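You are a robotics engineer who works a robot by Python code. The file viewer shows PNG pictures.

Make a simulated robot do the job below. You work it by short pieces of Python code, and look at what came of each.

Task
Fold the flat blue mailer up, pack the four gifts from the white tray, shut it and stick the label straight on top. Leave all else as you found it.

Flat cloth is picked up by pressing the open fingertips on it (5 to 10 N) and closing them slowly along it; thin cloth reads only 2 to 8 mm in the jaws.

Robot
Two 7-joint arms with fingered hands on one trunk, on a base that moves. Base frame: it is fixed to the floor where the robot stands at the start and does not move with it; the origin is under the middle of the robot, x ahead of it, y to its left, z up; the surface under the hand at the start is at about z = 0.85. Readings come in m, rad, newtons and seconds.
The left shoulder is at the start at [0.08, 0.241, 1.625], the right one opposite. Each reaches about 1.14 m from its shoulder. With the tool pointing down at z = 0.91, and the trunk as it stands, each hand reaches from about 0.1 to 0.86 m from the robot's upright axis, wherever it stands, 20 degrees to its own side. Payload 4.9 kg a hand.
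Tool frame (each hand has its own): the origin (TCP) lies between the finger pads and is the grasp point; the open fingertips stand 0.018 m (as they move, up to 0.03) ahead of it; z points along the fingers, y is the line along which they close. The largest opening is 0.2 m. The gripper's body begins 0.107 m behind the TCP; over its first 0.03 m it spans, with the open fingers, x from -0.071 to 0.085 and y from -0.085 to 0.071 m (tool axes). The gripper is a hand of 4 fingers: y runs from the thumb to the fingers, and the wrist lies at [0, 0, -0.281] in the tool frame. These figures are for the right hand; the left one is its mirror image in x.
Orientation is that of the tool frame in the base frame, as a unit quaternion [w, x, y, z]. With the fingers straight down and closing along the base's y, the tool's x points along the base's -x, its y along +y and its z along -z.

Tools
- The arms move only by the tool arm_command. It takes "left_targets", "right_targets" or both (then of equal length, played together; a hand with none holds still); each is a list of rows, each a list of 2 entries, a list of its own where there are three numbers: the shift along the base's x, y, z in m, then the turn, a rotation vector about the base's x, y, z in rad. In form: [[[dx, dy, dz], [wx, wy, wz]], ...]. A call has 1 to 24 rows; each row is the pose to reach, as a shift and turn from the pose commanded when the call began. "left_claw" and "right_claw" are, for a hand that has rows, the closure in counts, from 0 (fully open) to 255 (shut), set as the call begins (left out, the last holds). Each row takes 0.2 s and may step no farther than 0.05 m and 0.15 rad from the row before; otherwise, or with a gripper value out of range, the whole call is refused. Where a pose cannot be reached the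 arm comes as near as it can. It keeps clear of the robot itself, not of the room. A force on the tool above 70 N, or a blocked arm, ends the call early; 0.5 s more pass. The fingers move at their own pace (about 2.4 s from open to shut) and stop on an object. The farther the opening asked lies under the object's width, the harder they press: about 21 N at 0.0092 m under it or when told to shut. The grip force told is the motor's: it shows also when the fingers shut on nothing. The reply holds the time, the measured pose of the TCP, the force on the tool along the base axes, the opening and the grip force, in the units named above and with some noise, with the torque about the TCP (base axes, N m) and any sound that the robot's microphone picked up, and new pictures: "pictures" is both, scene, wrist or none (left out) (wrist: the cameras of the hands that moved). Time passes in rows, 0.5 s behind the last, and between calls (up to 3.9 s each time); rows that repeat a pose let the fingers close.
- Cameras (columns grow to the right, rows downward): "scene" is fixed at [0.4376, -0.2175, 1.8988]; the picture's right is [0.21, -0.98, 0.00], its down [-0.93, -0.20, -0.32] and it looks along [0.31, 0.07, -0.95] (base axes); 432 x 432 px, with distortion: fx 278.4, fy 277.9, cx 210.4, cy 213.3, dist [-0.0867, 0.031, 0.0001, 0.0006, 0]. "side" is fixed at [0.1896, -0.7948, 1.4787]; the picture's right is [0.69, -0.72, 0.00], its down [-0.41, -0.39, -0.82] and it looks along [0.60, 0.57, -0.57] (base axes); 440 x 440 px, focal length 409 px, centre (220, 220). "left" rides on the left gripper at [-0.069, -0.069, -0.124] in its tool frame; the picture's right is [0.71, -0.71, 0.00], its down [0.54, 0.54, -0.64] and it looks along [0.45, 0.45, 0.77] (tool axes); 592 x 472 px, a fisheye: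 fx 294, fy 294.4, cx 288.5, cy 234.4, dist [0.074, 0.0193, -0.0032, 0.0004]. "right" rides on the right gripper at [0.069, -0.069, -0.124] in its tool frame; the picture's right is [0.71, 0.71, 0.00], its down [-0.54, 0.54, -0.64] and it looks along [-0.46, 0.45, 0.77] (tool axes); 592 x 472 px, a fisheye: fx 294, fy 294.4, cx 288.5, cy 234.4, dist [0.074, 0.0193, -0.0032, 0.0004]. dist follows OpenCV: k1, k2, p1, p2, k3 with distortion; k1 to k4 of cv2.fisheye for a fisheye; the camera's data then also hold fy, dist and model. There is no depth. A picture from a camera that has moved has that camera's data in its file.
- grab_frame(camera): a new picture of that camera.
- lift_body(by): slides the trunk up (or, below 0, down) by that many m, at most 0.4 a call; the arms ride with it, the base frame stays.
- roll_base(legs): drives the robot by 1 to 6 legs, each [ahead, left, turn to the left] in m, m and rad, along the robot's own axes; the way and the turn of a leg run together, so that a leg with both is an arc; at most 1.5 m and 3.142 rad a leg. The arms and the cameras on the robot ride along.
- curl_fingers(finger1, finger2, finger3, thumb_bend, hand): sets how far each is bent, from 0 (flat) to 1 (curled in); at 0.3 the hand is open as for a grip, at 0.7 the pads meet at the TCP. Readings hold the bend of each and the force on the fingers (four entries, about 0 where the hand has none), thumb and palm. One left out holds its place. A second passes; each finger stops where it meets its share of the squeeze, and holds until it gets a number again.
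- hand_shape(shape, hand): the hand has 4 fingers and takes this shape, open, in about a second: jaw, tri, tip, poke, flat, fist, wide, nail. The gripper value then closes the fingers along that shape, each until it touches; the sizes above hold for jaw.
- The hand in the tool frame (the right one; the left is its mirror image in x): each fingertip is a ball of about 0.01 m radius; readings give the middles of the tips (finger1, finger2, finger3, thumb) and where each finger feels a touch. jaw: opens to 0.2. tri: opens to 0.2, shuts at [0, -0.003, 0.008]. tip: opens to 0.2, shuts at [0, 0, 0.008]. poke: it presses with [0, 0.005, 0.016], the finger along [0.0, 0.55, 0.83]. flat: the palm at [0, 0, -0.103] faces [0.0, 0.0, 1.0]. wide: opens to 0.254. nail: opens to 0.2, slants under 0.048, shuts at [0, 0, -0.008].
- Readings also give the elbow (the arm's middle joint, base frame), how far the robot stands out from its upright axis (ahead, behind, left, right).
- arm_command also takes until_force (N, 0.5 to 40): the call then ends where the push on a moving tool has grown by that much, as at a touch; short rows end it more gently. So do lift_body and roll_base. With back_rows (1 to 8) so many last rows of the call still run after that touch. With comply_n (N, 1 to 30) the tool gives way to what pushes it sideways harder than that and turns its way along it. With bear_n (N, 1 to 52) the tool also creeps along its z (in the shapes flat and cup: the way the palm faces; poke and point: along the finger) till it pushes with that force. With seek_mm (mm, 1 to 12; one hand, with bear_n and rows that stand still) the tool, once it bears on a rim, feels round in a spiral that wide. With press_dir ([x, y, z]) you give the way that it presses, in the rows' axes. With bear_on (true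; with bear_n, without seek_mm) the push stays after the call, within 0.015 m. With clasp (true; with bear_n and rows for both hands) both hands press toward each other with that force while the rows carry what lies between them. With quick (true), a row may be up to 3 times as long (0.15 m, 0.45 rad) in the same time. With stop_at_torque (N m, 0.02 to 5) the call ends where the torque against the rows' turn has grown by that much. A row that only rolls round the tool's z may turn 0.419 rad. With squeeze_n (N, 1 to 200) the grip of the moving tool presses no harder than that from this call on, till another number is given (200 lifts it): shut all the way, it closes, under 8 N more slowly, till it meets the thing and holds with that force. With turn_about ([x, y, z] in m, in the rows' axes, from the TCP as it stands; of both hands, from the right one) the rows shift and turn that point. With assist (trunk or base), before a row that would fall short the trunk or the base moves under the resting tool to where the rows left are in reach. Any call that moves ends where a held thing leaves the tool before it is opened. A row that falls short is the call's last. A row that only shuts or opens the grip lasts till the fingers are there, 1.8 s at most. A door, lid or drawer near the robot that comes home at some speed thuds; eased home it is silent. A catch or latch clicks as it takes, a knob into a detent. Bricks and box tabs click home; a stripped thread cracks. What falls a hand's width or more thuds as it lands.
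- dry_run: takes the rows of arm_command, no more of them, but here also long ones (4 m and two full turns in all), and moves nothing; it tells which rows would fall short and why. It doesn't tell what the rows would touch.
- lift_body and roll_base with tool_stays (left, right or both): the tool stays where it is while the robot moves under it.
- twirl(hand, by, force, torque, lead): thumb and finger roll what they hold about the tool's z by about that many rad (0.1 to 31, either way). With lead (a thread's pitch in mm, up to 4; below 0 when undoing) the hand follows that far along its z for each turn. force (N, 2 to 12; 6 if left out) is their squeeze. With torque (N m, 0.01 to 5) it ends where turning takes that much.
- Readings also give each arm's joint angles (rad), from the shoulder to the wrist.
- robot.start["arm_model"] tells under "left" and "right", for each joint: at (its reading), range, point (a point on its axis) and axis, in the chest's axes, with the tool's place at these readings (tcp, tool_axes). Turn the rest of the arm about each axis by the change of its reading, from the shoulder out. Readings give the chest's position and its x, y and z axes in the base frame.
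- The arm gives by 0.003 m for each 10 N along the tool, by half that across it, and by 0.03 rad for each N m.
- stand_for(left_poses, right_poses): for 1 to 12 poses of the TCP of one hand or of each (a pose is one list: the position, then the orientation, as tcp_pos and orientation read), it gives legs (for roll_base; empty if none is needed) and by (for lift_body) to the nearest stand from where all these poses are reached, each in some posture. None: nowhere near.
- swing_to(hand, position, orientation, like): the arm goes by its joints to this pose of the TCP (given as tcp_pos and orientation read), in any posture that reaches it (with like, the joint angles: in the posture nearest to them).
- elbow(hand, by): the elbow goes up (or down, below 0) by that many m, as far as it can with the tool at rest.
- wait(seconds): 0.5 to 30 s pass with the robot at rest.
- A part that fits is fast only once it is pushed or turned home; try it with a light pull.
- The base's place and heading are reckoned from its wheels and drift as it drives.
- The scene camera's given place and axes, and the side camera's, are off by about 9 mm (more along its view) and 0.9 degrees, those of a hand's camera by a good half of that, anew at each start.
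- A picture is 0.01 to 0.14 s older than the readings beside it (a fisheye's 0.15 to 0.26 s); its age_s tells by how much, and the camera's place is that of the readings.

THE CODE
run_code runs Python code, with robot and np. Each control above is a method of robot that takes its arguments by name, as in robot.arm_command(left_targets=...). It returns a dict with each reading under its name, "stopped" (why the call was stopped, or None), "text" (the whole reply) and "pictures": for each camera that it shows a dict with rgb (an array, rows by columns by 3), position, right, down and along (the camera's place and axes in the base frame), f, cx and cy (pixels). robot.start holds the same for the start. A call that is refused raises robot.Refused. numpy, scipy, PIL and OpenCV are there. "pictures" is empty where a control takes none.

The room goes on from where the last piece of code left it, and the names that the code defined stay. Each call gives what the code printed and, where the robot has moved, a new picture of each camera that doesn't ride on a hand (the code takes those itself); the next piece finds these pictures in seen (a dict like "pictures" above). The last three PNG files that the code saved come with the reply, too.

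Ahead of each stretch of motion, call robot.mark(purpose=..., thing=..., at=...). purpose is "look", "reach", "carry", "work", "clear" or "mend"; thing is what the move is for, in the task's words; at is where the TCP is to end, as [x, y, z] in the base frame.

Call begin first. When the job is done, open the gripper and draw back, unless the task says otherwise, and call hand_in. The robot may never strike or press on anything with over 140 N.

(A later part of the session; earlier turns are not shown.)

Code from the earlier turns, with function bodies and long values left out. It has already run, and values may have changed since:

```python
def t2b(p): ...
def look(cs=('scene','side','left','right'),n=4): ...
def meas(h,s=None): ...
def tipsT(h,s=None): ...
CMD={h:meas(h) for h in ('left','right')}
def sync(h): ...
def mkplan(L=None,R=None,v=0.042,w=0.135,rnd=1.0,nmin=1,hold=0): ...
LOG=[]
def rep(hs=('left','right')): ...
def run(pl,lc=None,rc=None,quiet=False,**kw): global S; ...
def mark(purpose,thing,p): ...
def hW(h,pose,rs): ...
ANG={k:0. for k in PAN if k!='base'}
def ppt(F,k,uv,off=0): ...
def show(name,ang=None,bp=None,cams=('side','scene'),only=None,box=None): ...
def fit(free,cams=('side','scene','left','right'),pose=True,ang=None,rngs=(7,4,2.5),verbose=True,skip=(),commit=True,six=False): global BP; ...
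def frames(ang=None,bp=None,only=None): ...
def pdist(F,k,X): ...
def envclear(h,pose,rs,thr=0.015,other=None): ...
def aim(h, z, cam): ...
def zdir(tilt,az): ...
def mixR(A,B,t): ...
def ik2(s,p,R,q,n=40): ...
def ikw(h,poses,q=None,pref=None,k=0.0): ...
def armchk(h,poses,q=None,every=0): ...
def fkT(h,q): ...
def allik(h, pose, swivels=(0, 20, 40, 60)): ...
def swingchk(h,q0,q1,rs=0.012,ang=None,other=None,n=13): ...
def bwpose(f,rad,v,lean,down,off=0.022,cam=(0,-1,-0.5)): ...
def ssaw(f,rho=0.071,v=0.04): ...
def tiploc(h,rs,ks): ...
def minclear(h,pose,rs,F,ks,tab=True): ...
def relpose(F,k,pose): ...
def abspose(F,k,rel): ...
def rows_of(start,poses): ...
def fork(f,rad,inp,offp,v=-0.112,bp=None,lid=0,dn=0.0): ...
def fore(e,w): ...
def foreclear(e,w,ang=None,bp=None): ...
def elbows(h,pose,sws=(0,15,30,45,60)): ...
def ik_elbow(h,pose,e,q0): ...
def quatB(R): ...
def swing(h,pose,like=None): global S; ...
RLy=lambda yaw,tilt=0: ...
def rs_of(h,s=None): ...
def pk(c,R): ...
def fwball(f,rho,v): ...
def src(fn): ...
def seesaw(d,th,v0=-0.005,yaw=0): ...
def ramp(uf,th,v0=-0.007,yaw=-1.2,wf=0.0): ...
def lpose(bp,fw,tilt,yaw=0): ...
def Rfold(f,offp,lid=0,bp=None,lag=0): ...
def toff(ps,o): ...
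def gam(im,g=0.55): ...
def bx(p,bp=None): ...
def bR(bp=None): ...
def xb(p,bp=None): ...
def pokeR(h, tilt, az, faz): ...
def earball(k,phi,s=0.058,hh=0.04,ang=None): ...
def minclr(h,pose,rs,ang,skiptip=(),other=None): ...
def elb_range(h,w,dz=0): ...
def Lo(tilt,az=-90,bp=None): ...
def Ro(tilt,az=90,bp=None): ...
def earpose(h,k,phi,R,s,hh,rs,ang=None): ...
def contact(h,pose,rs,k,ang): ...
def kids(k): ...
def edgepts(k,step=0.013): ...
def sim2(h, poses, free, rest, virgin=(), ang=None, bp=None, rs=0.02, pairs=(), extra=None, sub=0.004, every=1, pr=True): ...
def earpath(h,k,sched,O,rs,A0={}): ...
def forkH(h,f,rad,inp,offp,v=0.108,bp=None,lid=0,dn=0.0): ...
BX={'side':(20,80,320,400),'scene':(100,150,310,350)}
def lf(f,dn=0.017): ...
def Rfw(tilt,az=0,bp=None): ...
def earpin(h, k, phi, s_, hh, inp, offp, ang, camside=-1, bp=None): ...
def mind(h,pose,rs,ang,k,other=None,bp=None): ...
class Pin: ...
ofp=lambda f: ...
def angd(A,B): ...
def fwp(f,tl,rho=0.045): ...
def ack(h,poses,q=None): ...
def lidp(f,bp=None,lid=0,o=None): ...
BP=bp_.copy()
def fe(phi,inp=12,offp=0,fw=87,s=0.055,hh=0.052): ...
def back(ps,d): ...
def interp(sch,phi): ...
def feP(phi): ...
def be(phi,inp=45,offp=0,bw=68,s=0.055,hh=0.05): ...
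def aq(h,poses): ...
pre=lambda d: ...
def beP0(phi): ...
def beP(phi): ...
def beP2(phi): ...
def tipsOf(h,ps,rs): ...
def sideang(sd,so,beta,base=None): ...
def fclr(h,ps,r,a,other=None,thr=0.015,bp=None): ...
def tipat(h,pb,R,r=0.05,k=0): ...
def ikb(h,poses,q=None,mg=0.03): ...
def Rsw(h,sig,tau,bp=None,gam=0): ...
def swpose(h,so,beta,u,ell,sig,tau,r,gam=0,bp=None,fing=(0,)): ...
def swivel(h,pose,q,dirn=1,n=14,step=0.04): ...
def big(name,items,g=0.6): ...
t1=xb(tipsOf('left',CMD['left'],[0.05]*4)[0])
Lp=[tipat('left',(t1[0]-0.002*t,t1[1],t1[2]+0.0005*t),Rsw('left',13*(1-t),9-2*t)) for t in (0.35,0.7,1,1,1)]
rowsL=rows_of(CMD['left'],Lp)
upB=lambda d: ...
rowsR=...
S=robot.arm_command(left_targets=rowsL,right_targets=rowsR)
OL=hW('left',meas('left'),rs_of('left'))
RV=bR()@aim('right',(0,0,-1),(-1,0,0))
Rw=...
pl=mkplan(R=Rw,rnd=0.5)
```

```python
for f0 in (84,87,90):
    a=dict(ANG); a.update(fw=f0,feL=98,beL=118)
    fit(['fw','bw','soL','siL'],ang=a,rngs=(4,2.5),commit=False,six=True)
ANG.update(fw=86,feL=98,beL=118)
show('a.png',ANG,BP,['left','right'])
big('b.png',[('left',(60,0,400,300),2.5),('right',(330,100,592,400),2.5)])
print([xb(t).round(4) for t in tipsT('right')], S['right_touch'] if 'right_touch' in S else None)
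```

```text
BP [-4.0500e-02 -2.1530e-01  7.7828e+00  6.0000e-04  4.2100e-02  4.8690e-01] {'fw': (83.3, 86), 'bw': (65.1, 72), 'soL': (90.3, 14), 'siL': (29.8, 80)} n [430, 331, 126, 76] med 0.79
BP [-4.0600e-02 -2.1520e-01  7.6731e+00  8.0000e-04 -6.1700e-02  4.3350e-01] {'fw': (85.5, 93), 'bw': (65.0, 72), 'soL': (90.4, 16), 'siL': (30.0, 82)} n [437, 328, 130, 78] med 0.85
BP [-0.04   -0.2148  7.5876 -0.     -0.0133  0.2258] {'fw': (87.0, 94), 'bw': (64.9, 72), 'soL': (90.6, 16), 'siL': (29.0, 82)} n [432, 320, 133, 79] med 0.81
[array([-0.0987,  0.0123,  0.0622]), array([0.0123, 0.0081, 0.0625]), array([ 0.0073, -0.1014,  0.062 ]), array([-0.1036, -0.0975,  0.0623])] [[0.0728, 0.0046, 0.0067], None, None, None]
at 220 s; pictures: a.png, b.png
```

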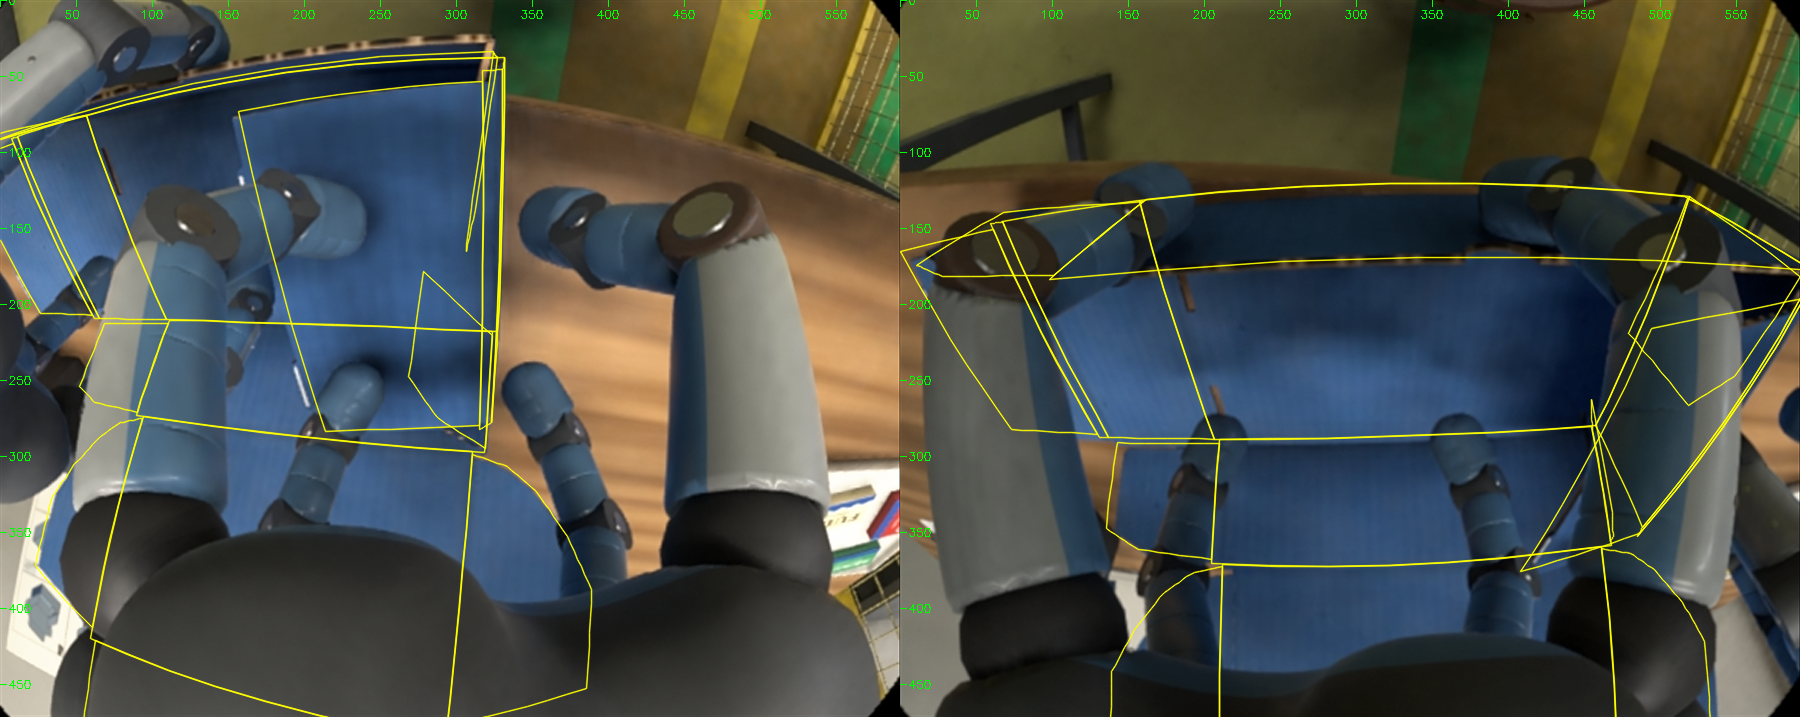

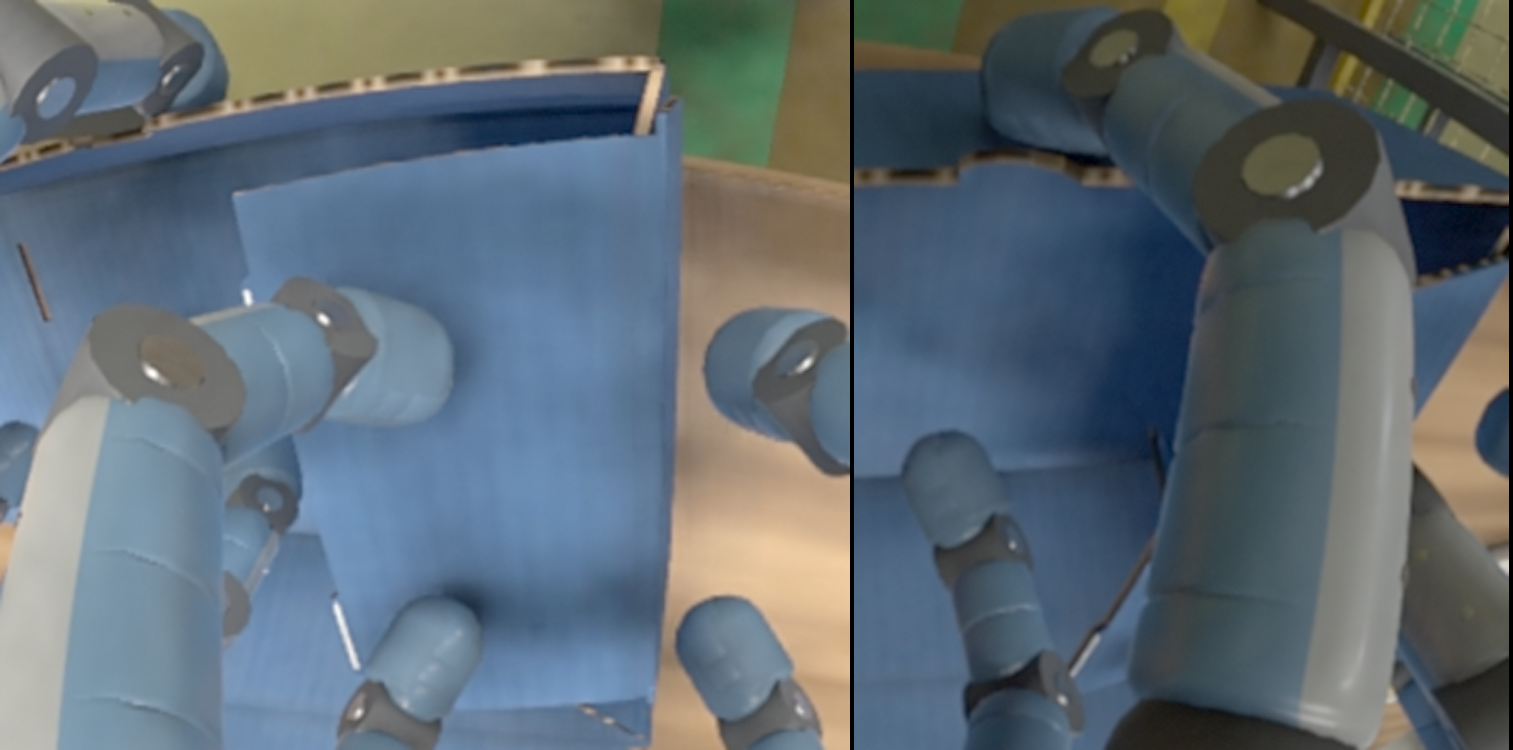

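```python
ANG.update(fw=85,bw=64.8,lid=0)
def totouch(h,ps,r,d,ks,a,lo=-0.04,hi=0.06,bp=None):
    F=frames(a,BP if bp is None else bp); d=np.array(d,float)
    for s_ in np.arange(lo,hi,0.0005):
        W=hW(h,(ps[0]+d*s_,ps[1]),[r]*4 if np.isscalar(r) else r)
        if min((pdist(F,k,W[:,:3])-W[:,3]).min() for k in ks)<=0: break
    return (ps[0]+d*s_,ps[1])
OL=hW('left',meas('left'),rs_of('left'))
RV=bR()@aim('right',(0,0,-1),(-1,0,0))
def tkp(f,lid=0):
    a=dict(ANG); a['bw']=f; a['lid']=lid; F=frames(a,BP)
    e=xb(ppt(F,'tk',(0.399,0.0)))
    return totouch('right',(bx((e[0]+0.07,0.012,e[2]-0.024+0.008)),RV),0.08,bR()@np.array([-1,0,0]),('tk',),a)
for f in (65,75,85,90): print(f,xb(tkp(f)[0]).round(3))
g=tkp(64.8)
Rw=[(bx((-0.051,-0.047,0.08)),mixR(CMD['right'][1],RV,0.2),0.012),(bx((-0.052,-0.058,0.12)),RV,0.03),(bx((-0.02,-0.07,0.26)),RV),(bx((0.11,-0.04,0.335)),RV),(bx((0.26,0.005,0.33)),RV),(g[0]+bR()@np.array([0.012,0,0.022]),RV,0.025),(g[0]+bR()@np.array([0.008,0,0]),RV,0.015)]
pl=mkplan(R=Rw,v=0.046)
for ps in pl['right']: print(xb(ps[0]).round(3),fclr('right',ps,0.08,ANG,OL,thr=0.015),envclear('right',ps,[0.08]*4,thr=0.04))
ack('right',pl['right']); ack('right',pl['right']+[tkp(f) for f in (70,75,80,85,90)])
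```

```text
65 [0.287 0.012 0.273]
75 [0.235 0.012 0.292]
85 [0.181 0.012 0.301]
90 [0.153 0.012 0.303]
[-0.05  -0.048  0.086] {'f1:fw': 2, 'th:fw': 6} {}
[-0.05  -0.055  0.112] {'f1:fw': 14} {}
[-0.045 -0.06   0.15 ] {} {}
[-0.035 -0.064  0.193] {} {}
[-0.023 -0.067  0.235] {} {}
[ 0.002 -0.064  0.269] {} {}
[ 0.038 -0.057  0.293] {} {}
[ 0.077 -0.048  0.315] {} {}
[ 0.117 -0.037  0.329] {} {}
[ 0.159 -0.025  0.333] {} {}
[ 0.203 -0.012  0.332] {} {}
[ 0.243 -0.001  0.328] {} {}
[0.272 0.007 0.318] {'f1:tk': 8, 'th:tk': 8} {}
[0.289 0.01  0.303] {'f1:tk': 4, 'th:tk': 4} {}
[0.297 0.012 0.287] {'f1:tk': 10, 'th:tk': 10} {}
[0.296 0.012 0.272] {'f1:tk': 8, 'th:tk': 8} {}
right forearm-trunk 0.531 ik err 0.0002 last q [ 0.48  1.63 -1.77  1.3   1.68 -1.4  -0.09] elbow [-0.06 -0.44  0.62] max|v| 0.64 min elbow w 0.53 | q4max 2.3 q6 -1.44 -1.21
right forearm-trunk 0.531 ik err 0.0002 last q [ 0.72  1.72 -1.74  1.83  1.67 -1.37  0.19] elbow [-0.11 -0.53  0.66] max|v| 0.64 min elbow w 0.53 | q4max 2.3 q6 -1.44 -1.21
at 220 s; pictures: none, as the robot has not moved
```

```python
du=lambda x,z=0: bR()@np.array([x,0,z])
Rw=[(bx((-0.051,-0.047,0.08)),mixR(CMD['right'][1],RV,0.2),0.012),(bx((-0.052,-0.058,0.12)),RV,0.03),(bx((-0.02,-0.07,0.26)),RV),(bx((0.11,-0.04,0.338)),RV),(bx((0.275,0.005,0.335)),RV),(g[0]+du(0.019,0.024),RV,0.025),(g[0]+du(0.01,0),RV,0.015),tkp(66)+(0.01,),tkp(70)+(0.012,),tkp(75)+(0.014,)]
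pl=mkplan(R=Rw,v=0.046)
print(len(pl['right']))
mark('mend','blue mailer: back wall',pl['right'][-1][0])
run(pl); rep(('left',))
V=look(); ANG.update(bw=75,beL=105)
fit(['fw','bw','lid','soL','siL'],rngs=(10,7,4,2.5))
show('a.png',ANG,BP,['left','side'],box=BX)
big('b.png',[('left',(60,0,400,330),2.3),('side',(60,150,200,290),5)])
```

```text
22
R p [ 0.193  -0.1711  0.2895] z [ 0.01 -0.   -1.  ] F [ 0.1 -0.2 -0.3] w 0.1392 g 0.1 ff [0.1, 0.1, 0.1, 0.1, 0.1, 0.0] q [0.61, 1.67, -1.74, 1.58, 1.66, -1.39, 0.06]
t 224.4 stopped: None ["right joints allow a turn about the tool's z of: [2.967, -2.967]"]
L p [-0.0549 -0.102   0.1134] z [ 0.01 -0.12 -0.99] F [-0.6  0.7  1.9] w 0.0796 g 0.0 ff [0.0, 1.8, 0.0, 0.0, 0.0, 0.1] q [0.46, 0.91, -1.61, 1.98, 0.94, -1.66, 0.75]
t 224.4 stopped: None ["right joints allow a turn about the tool's z of: [2.967, -2.967]"]
BP [-0.0405 -0.2162  7.7525] {'fw': (82.7, 165), 'bw': (75.4, 55), 'lid': (0.1, 47), 'soL': (89.5, 31), 'siL': (33.1, 102)} n [547, 376, 185, 86] med 0.79
at 224 s; pictures: scene, side, a.png, b.png
```

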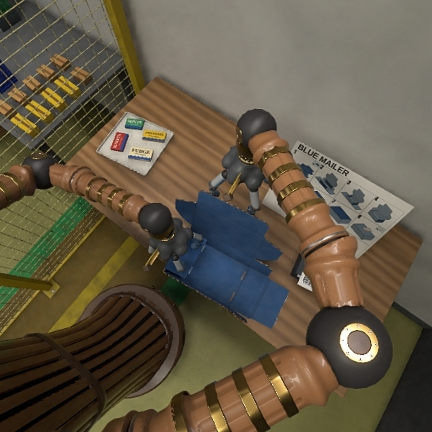

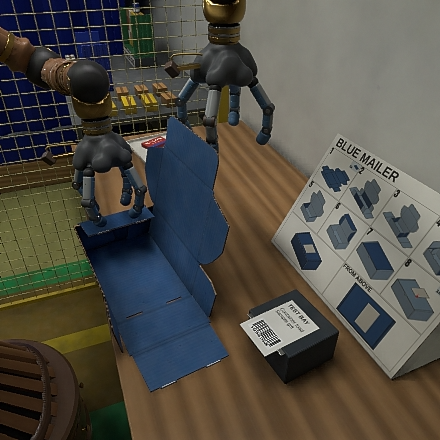

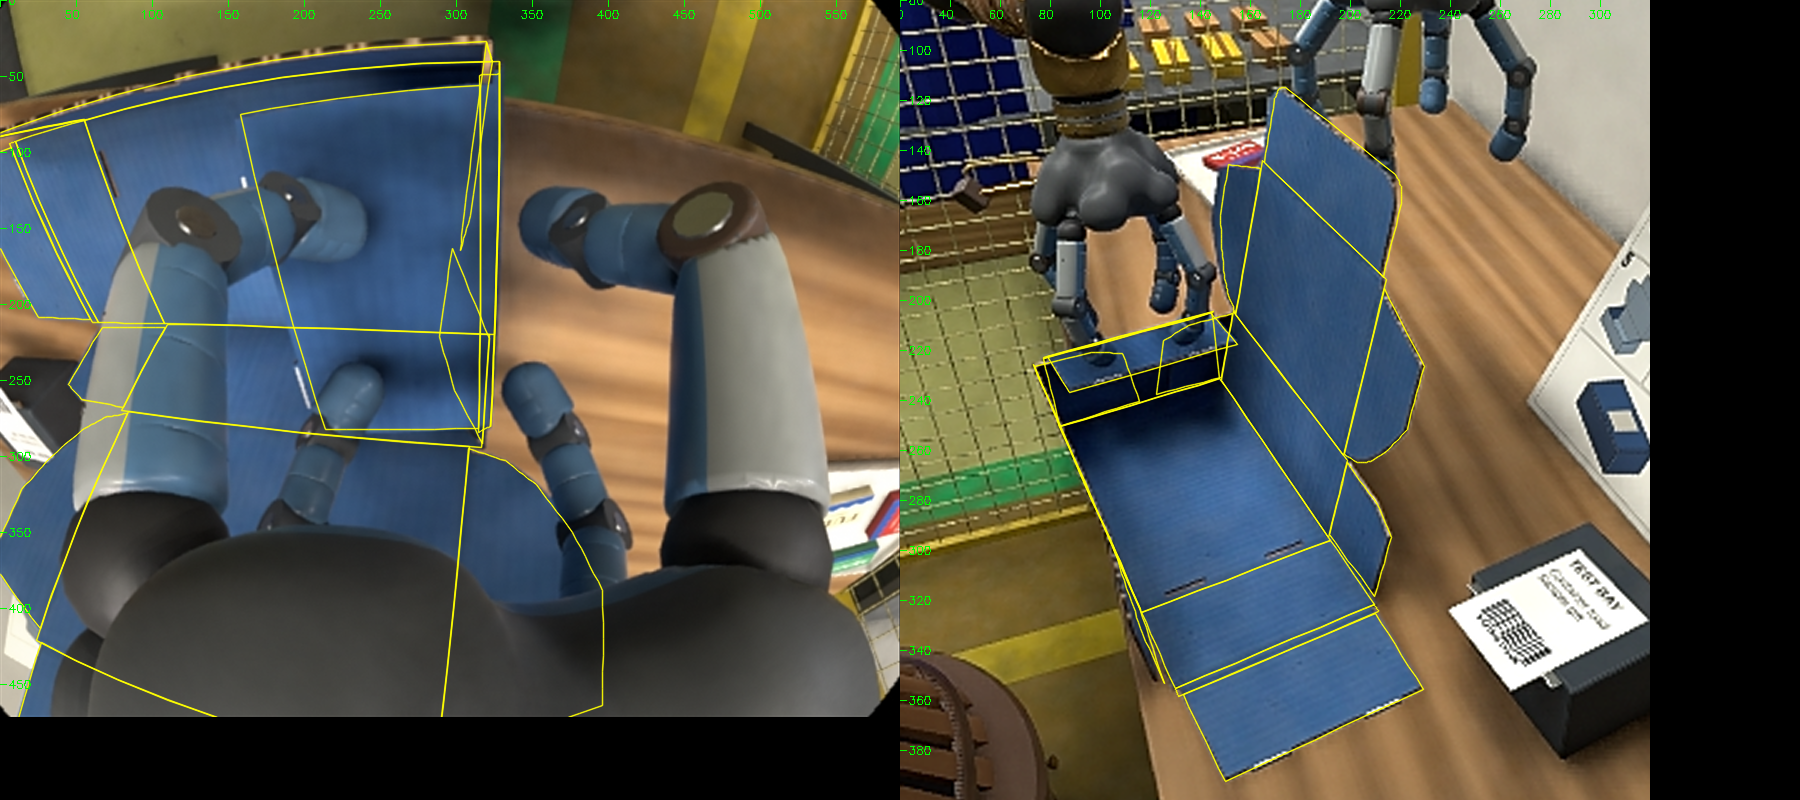

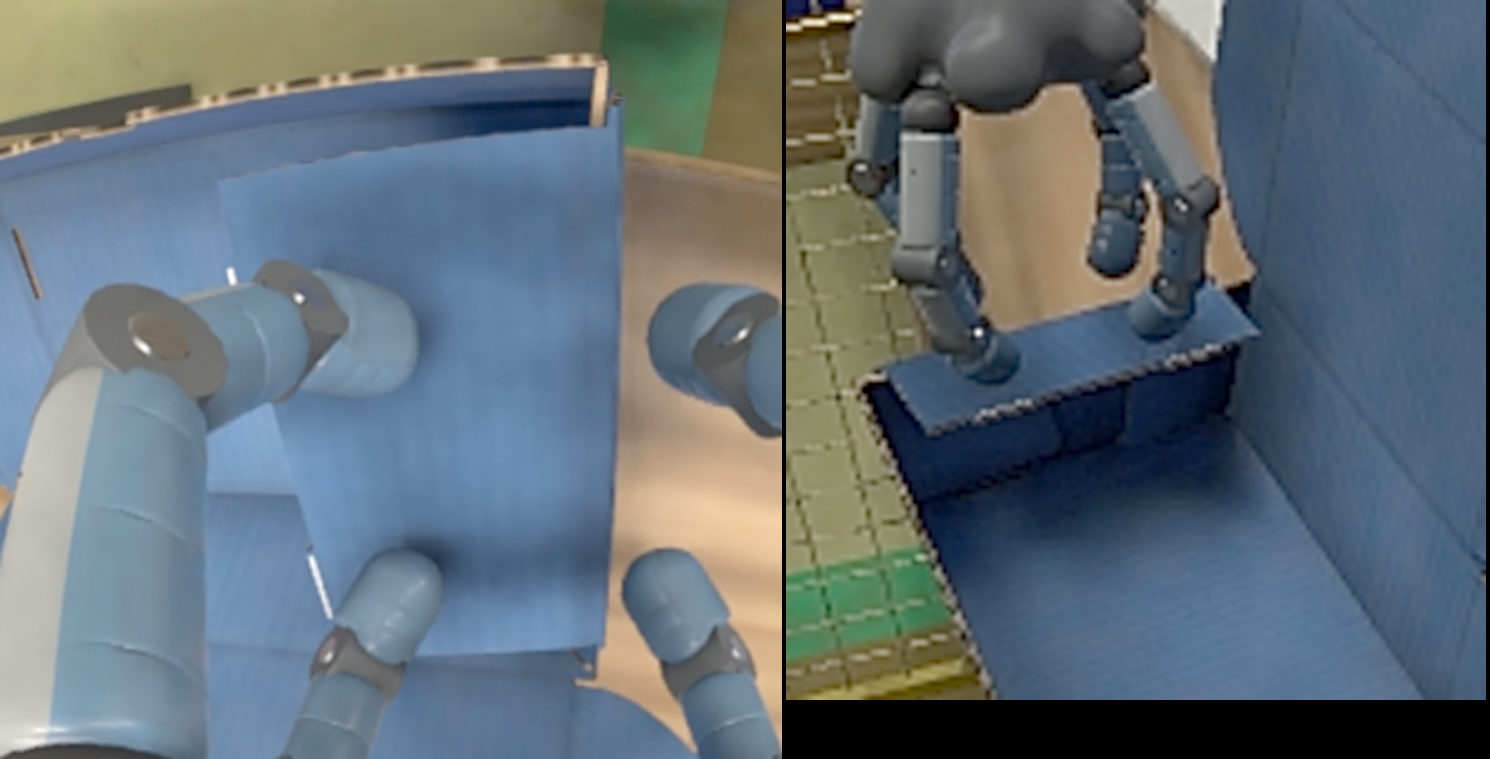

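```python
print([xb(t).round(4) for t in tipsT('left')])
RV=bR()@aim('right',(0,0,-1),(-1,0,0))
off=meas('left')[0]-CMD['left'][0]; print(off)
Rp=[tkp(f) for f in (78,81.5,85,87.5,89,89,89,89,89)]
def swp(so,beta,ell,tau,r=0.05,h='left',u=-0.037,sig=0): return swpose(h,so,beta,u,ell,sig,tau,r,fing=(0,1))
Lg=[swp(90,82,0.05,7),swp(90,83,0.05,6.5),swp(90,84,0.05,6),swp(90,85,0.05,5.5),swp(90,86,0.05,5),swp(90,90,0.05,4),swp(90,94,0.05,3),swp(90,98,0.05,2),swp(90,101,0.05,1)]
c0=CMD['left']
Lp=[]
for i,ps in enumerate(Lg):
    t=min(1,(i+1)/5); e=(c0[0]-Lg[0][0]); 
    Lp.append((ps[0]+e*(1-t)*np.array([1,1,1])-off*t*0.5,mixR(c0[1],ps[1],t)))
    a=sideang('L',90,[82,83,84,85,86,90,94,98,101][i]); a.update(bw=[78,81.5,85,87.5,89,89,89,89,89][i],beL=90,feL=90)
    print(xb(Lp[-1][0]).round(4),fclr('left',Lp[-1],0.05,a,hW('right',Rp[i],[0.08]*4),thr=0.009))
print(xb(c0[0]))
```

```text
[array([-0.035 ,  0.0823,  0.1104]), array([0.0356, 0.0776, 0.1094]), array([0.038 , 0.1472, 0.1012]), array([-0.0323,  0.1508,  0.1013])]
[ 0.00046369 -0.00133779  0.00034597]
[0.0004 0.1162 0.1127] {'f1:siL': 2, 'f2:siL': 1}
[-0.0002  0.1154  0.1119] {'f1:siL': 1, 'f2:siL': 1}
[-0.0007  0.1146  0.111 ] {'f1:siL': 1, 'f2:siL': 1}
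[-0.0012  0.1138  0.1101] {'f1:siL': 0, 'f2:siL': 0}
[-0.0018  0.1131  0.1092] {'f1:siL': 0, 'f2:siL': 0}
[-0.0018  0.1117  0.1061] {'f1:siL': 0, 'f2:siL': 0, 'f3:soL': 7, 'f3:ssL': 7, 'th:soL': 7, 'th:ssL': 7}
[-0.0018  0.1106  0.103 ] {'f1:siL': 0, 'f2:siL': 0, 'f3:soL': 5, 'f3:ssL': 5, 'f3:siL': 8, 'th:feL': 8, 'th:soL': 5, 'th:ssL': 5, 'th:siL': 8}
[-0.0018  0.1097  0.0999] {'f1:siL': 0, 'f2:siL': 0, 'f3:beL': 8, 'f3:soL': 3, 'f3:ssL': 3, 'f3:siL': 7, 'th:feL': 6, 'th:soL': 3, 'th:ssL': 3, 'th:siL': 7}
[-0.0018  0.1092  0.0977] {'f1:siL': 0, 'f2:siL': 0, 'f3:beL': 7, 'f3:soL': 2, 'f3:ssL': 2, 'f3:siL': 6, 'th:feL': 5, 'th:soL': 2, 'th:ssL': 2, 'th:siL': 6}
[0.00090639 0.1165138  0.11305412]
at 224 s; pictures: none, as the robot has not moved
```

```python
def swp(so,beta,ell,tau,r=0.05,h='left',u=-0.0354,sig=0): return swpose(h,so,beta,u,ell,sig,tau,r,fing=(0,1))
Lg=[swp(90,82,0.047,7),swp(90,83,0.047,6.5),swp(90,84,0.047,6),swp(90,85,0.047,5.5),swp(90,86,0.047,5),swp(90,90,0.047,4),swp(90,94,0.046,3),swp(90,98,0.046,2),swp(90,102,0.045,1)]
Lp=[]
for i,ps in enumerate(Lg):
    t=min(1,(i+1)/5); e=(c0[0]-Lg[0][0])
    Lp.append((ps[0]+e*(1-t)-off*t*0.5,mixR(c0[1],ps[1],t)))
mark('work','blue mailer: left inner wall',Lp[-1][0])
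run({'left':Lp,'right':Rp},until_force=9)
V=look(); ANG.update(bw=89,beL=90,feL=90,ssL=65,siL=35)
fit(['fw','bw','lid','soL','siL'],rngs=(10,7,4,2.5))
show('a.png',ANG,BP,['left','side'],box=BX)
big('b.png',[('left',(60,0,400,330),2.3),('side',(60,150,200,290),5)])
```

```text
L p [-0.0561 -0.1048  0.0983] z [ 0.   -0.02 -1.  ] F [-0.7 -0.6  3.8] w 0.0795 g 0.1 ff [0.4, 3.4, 0.0, 0.1, 0.1, 0.0] q [0.37, 0.92, -1.6, 1.91, 0.93, -1.72, 0.82]
R p [ 0.1158 -0.1848  0.3005] z [ 0.  0. -1.] F [-0.3  0.6  0.3] w 0.1392 g 0.0 ff [0.0, 0.0, 0.0, 0.0, 0.0, 0.0] q [0.72, 1.71, -1.74, 1.84, 1.66, -1.37, 0.2]
t 228.7 stopped: None ["left joints allow a turn about the tool's z of: [4.014, -2.443]", "right joints allow a turn about the tool's z of: [2.967, -3.142]"]
BP [-0.0416 -0.2171  7.8049] {'fw': (84.3, 175), 'bw': (88.8, 68), 'lid': (0.6, 58), 'soL': (89.7, 28), 'siL': (34.6, 111)} n [521, 302, 179, 216] med 0.97
at 229 s; pictures: scene, side, a.png, b.png
```

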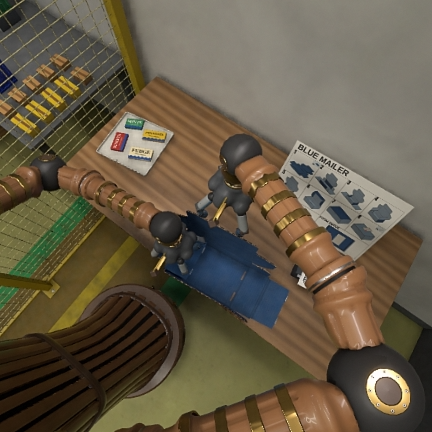

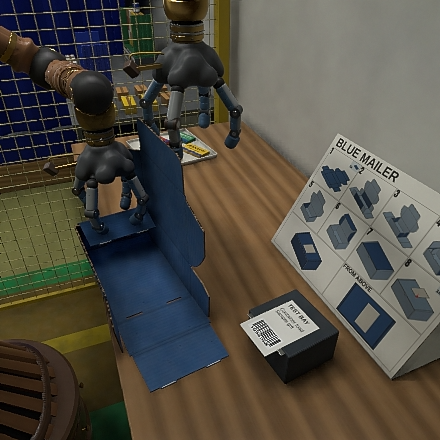

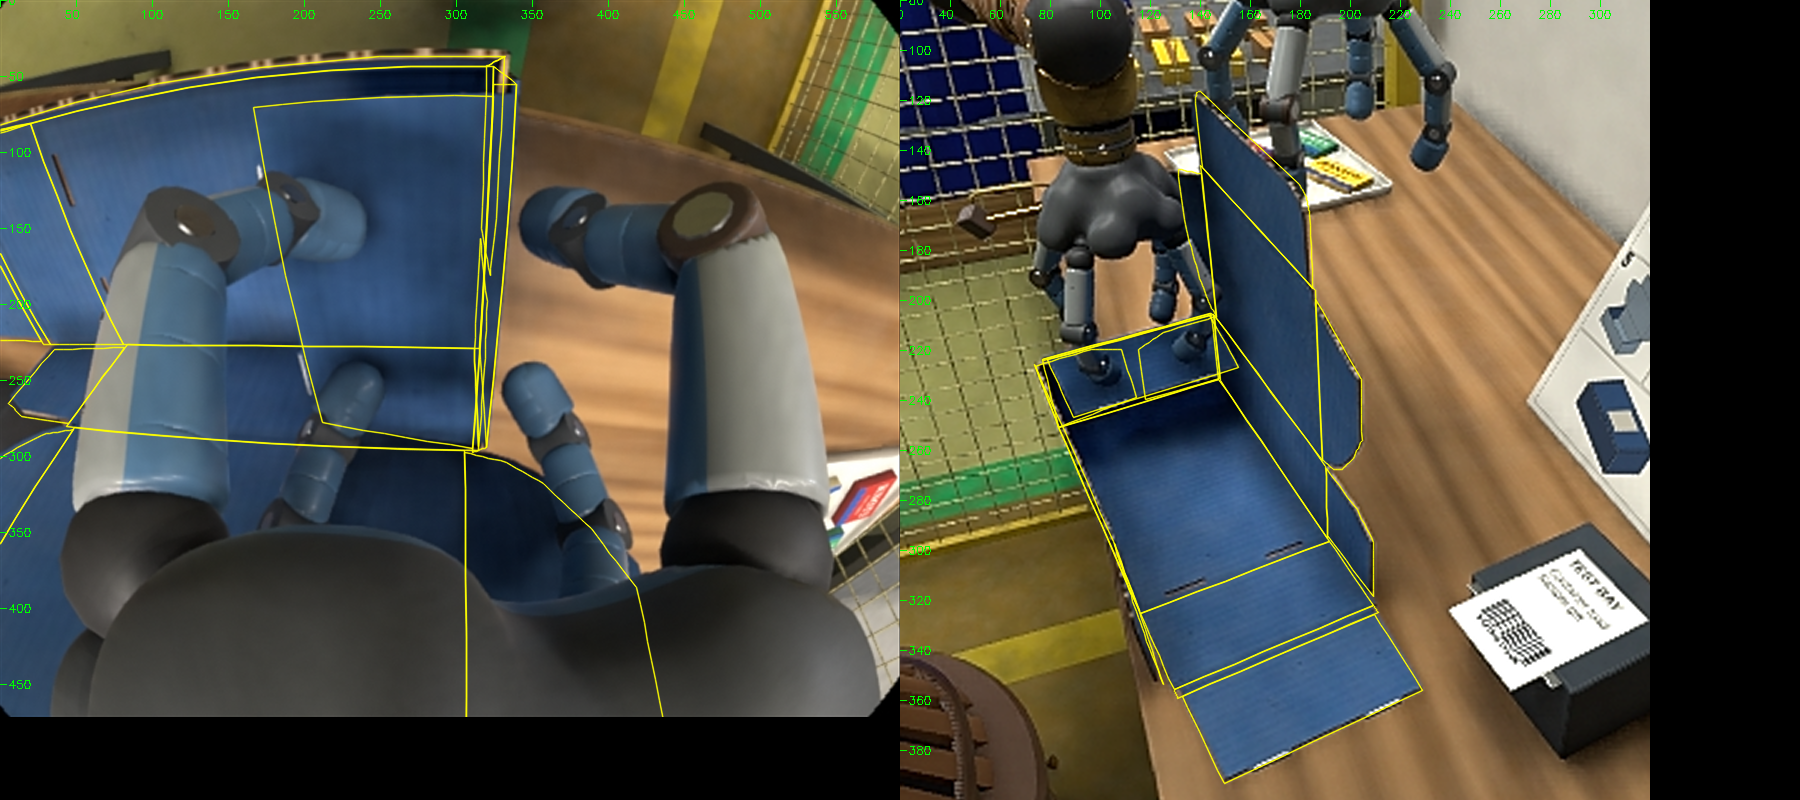

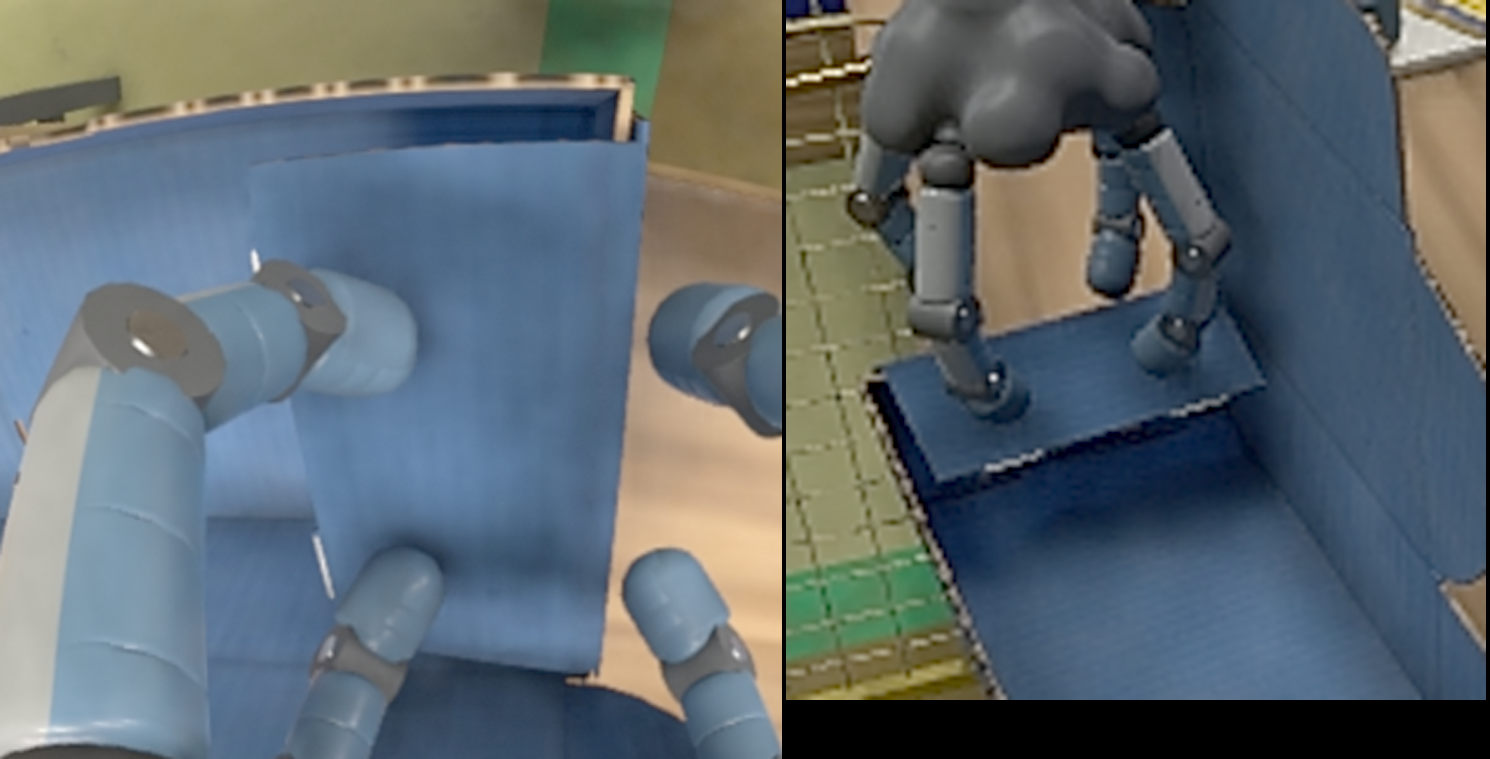

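```python
c0=CMD['left']; print(xb(c0[0]), xb(meas('left')[0]))
R0=Rsw('left',0,0); off=meas('left')[0]-c0[0]
Lp=[(bx((0,v_,w_))-off*0.5,R0) for v_,w_ in ((0.1175,0.094),(0.118,0.086),(0.118,0.077),(0.118,0.068),(0.118,0.06),(0.118,0.054))]
mark('work','blue mailer: left inner wall',Lp[-1][0])
run({'left':Lp},lc=175,squeeze_n=20)
V=look(); ANG.update(ssL=90,siL=50)
fit(['fw','bw','lid','soL','siL'],rngs=(10,7,4,2.5))
print([xb(t).round(4) for t in tipsT('left')])
show('a.png',ANG,BP,['left','side'],box=BX)
big('b.png',[('left',(100,0,440,330),2.3),('side',(60,150,200,290),5)])
```

```text
[0.00113281 0.11469105 0.0977384 ] [0.00087157 0.11324424 0.09830009]
L p [-0.0571 -0.1036  0.0525] z [-0.   -0.01 -1.  ] F [-0.9 -1.5  1.5] w 0.0559 g 0.1 ff [1.2, 0.4, 0.2, 0.0, 0.0, 0.1] q [0.38, 0.88, -1.66, 1.84, 0.88, -1.67, 0.79]
t 230.4 stopped: None ["left joints allow a turn about the tool's z of: [4.014, -2.618]"]
BP [-0.042  -0.2202  7.7893] {'fw': (88.2, 162), 'bw': (88.8, 61), 'lid': (0.4, 49), 'soL': (87.2, 6), 'siL': (59.5, 101)} n [493, 283, 151, 208] med 0.83
[array([-0.0236,  0.0933,  0.0461]), array([0.0256, 0.0924, 0.0459]), array([0.0248, 0.1412, 0.0464]), array([-0.024 ,  0.1429,  0.0452])]
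at 231 s; pictures: scene, side, a.png, b.png
```

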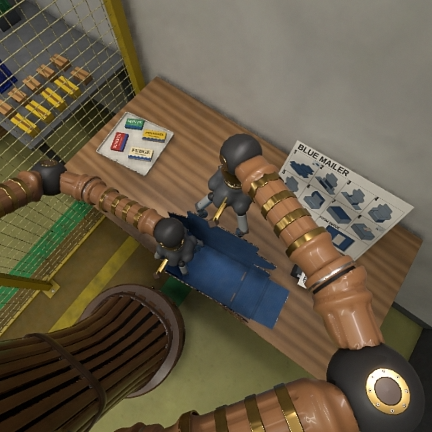

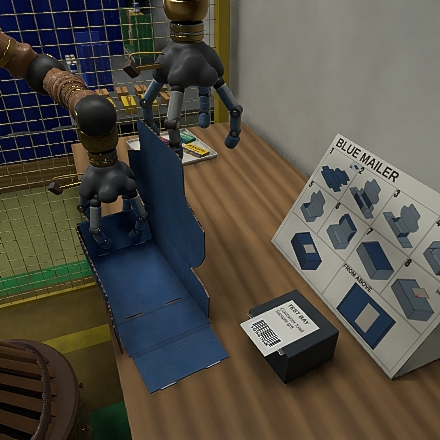

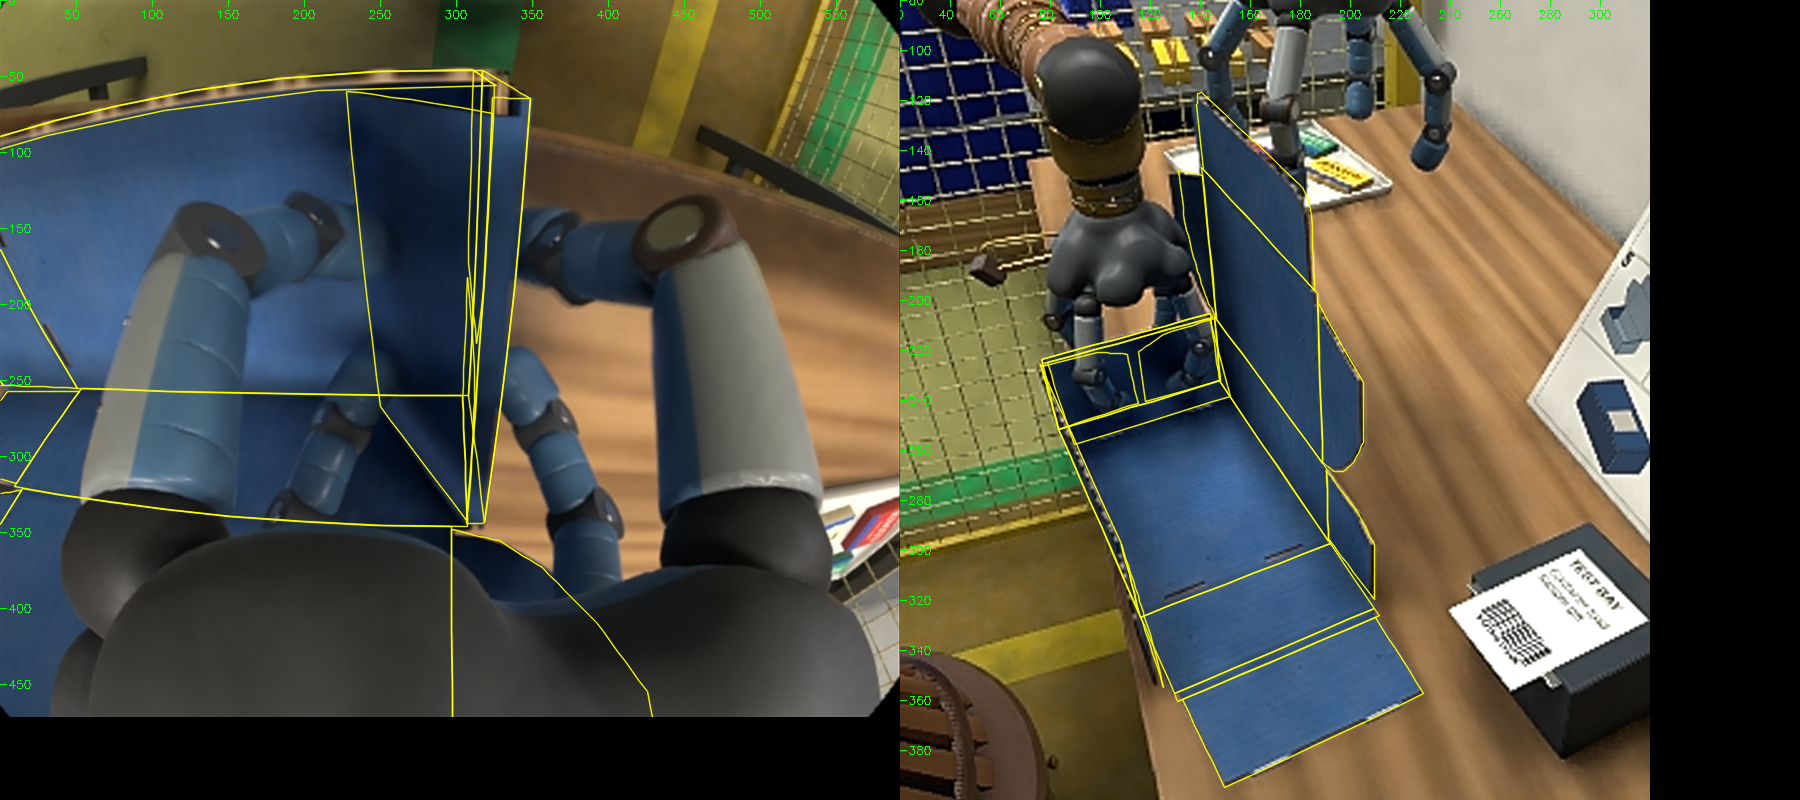

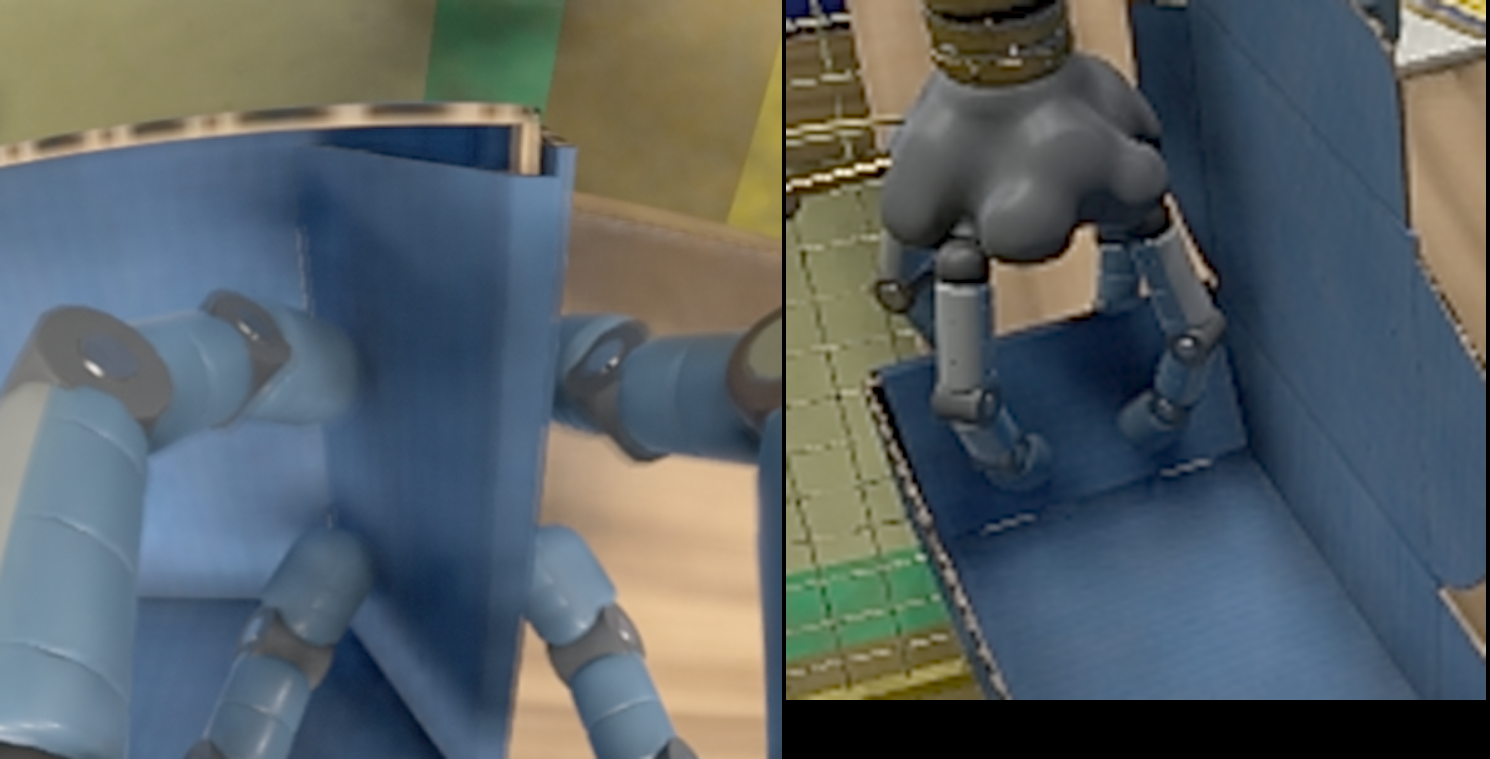

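```python
R0=Rsw('left',0,0); off=meas('left')[0]-CMD['left'][0]
Lp=[(bx((0,v_,w_))-off*0.5,R0) for v_,w_ in ((0.121,0.05),(0.1235,0.047),(0.1255,0.045),(0.127,0.044),(0.1275,0.044),(0.1275,0.044),(0.1275,0.044),(0.1275,0.044),(0.1275,0.044))]
mark('work','blue mailer: left inner wall, tabs into slots',Lp[-1][0])
run({'left':Lp},lc=255,squeeze_n=20)
print([l for l in S['text'].split('\n') if 'sound' in l or 'click' in l or 'heard' in l])
V=look(); ANG.update(ssL=90,siL=88,soL=90)
fit(['fw','bw','lid'],rngs=(7,4,2.5))
print([xb(t).round(4) for t in tipsT('left')])
show('a.png',ANG,BP,['left','side'],box=BX)
big('b.png',[('left',(100,0,440,330),2.3),('side',(60,150,200,290),5)])
```

```text
L p [-0.0614 -0.0933  0.0449] z [-0.   -0.01 -1.  ] F [ 0.5 -0.2  0. ] w 0.0472 g 19.8 ff [8.6, 6.1, 10.3, 0.1, 4.1, 0.0] q [0.41, 0.87, -1.68, 1.86, 0.87, -1.66, 0.78]
t 233.9 stopped: None ["left joints allow a turn about the tool's z of: [4.189, -2.793]"]
[]
BP [-0.0504 -0.2214  8.5391] {'fw': (87.2, 158), 'bw': (87.7, 78), 'lid': (-0.6, 52)} n [513, 300, 112, 210] med 0.93
[array([-0.0082,  0.1108,  0.0434]), array([0.0231, 0.1106, 0.0441]), array([0.0195, 0.1429, 0.0416]), array([-0.0069,  0.1446,  0.043 ])]
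at 234 s; pictures: scene, side, a.png, b.png
```

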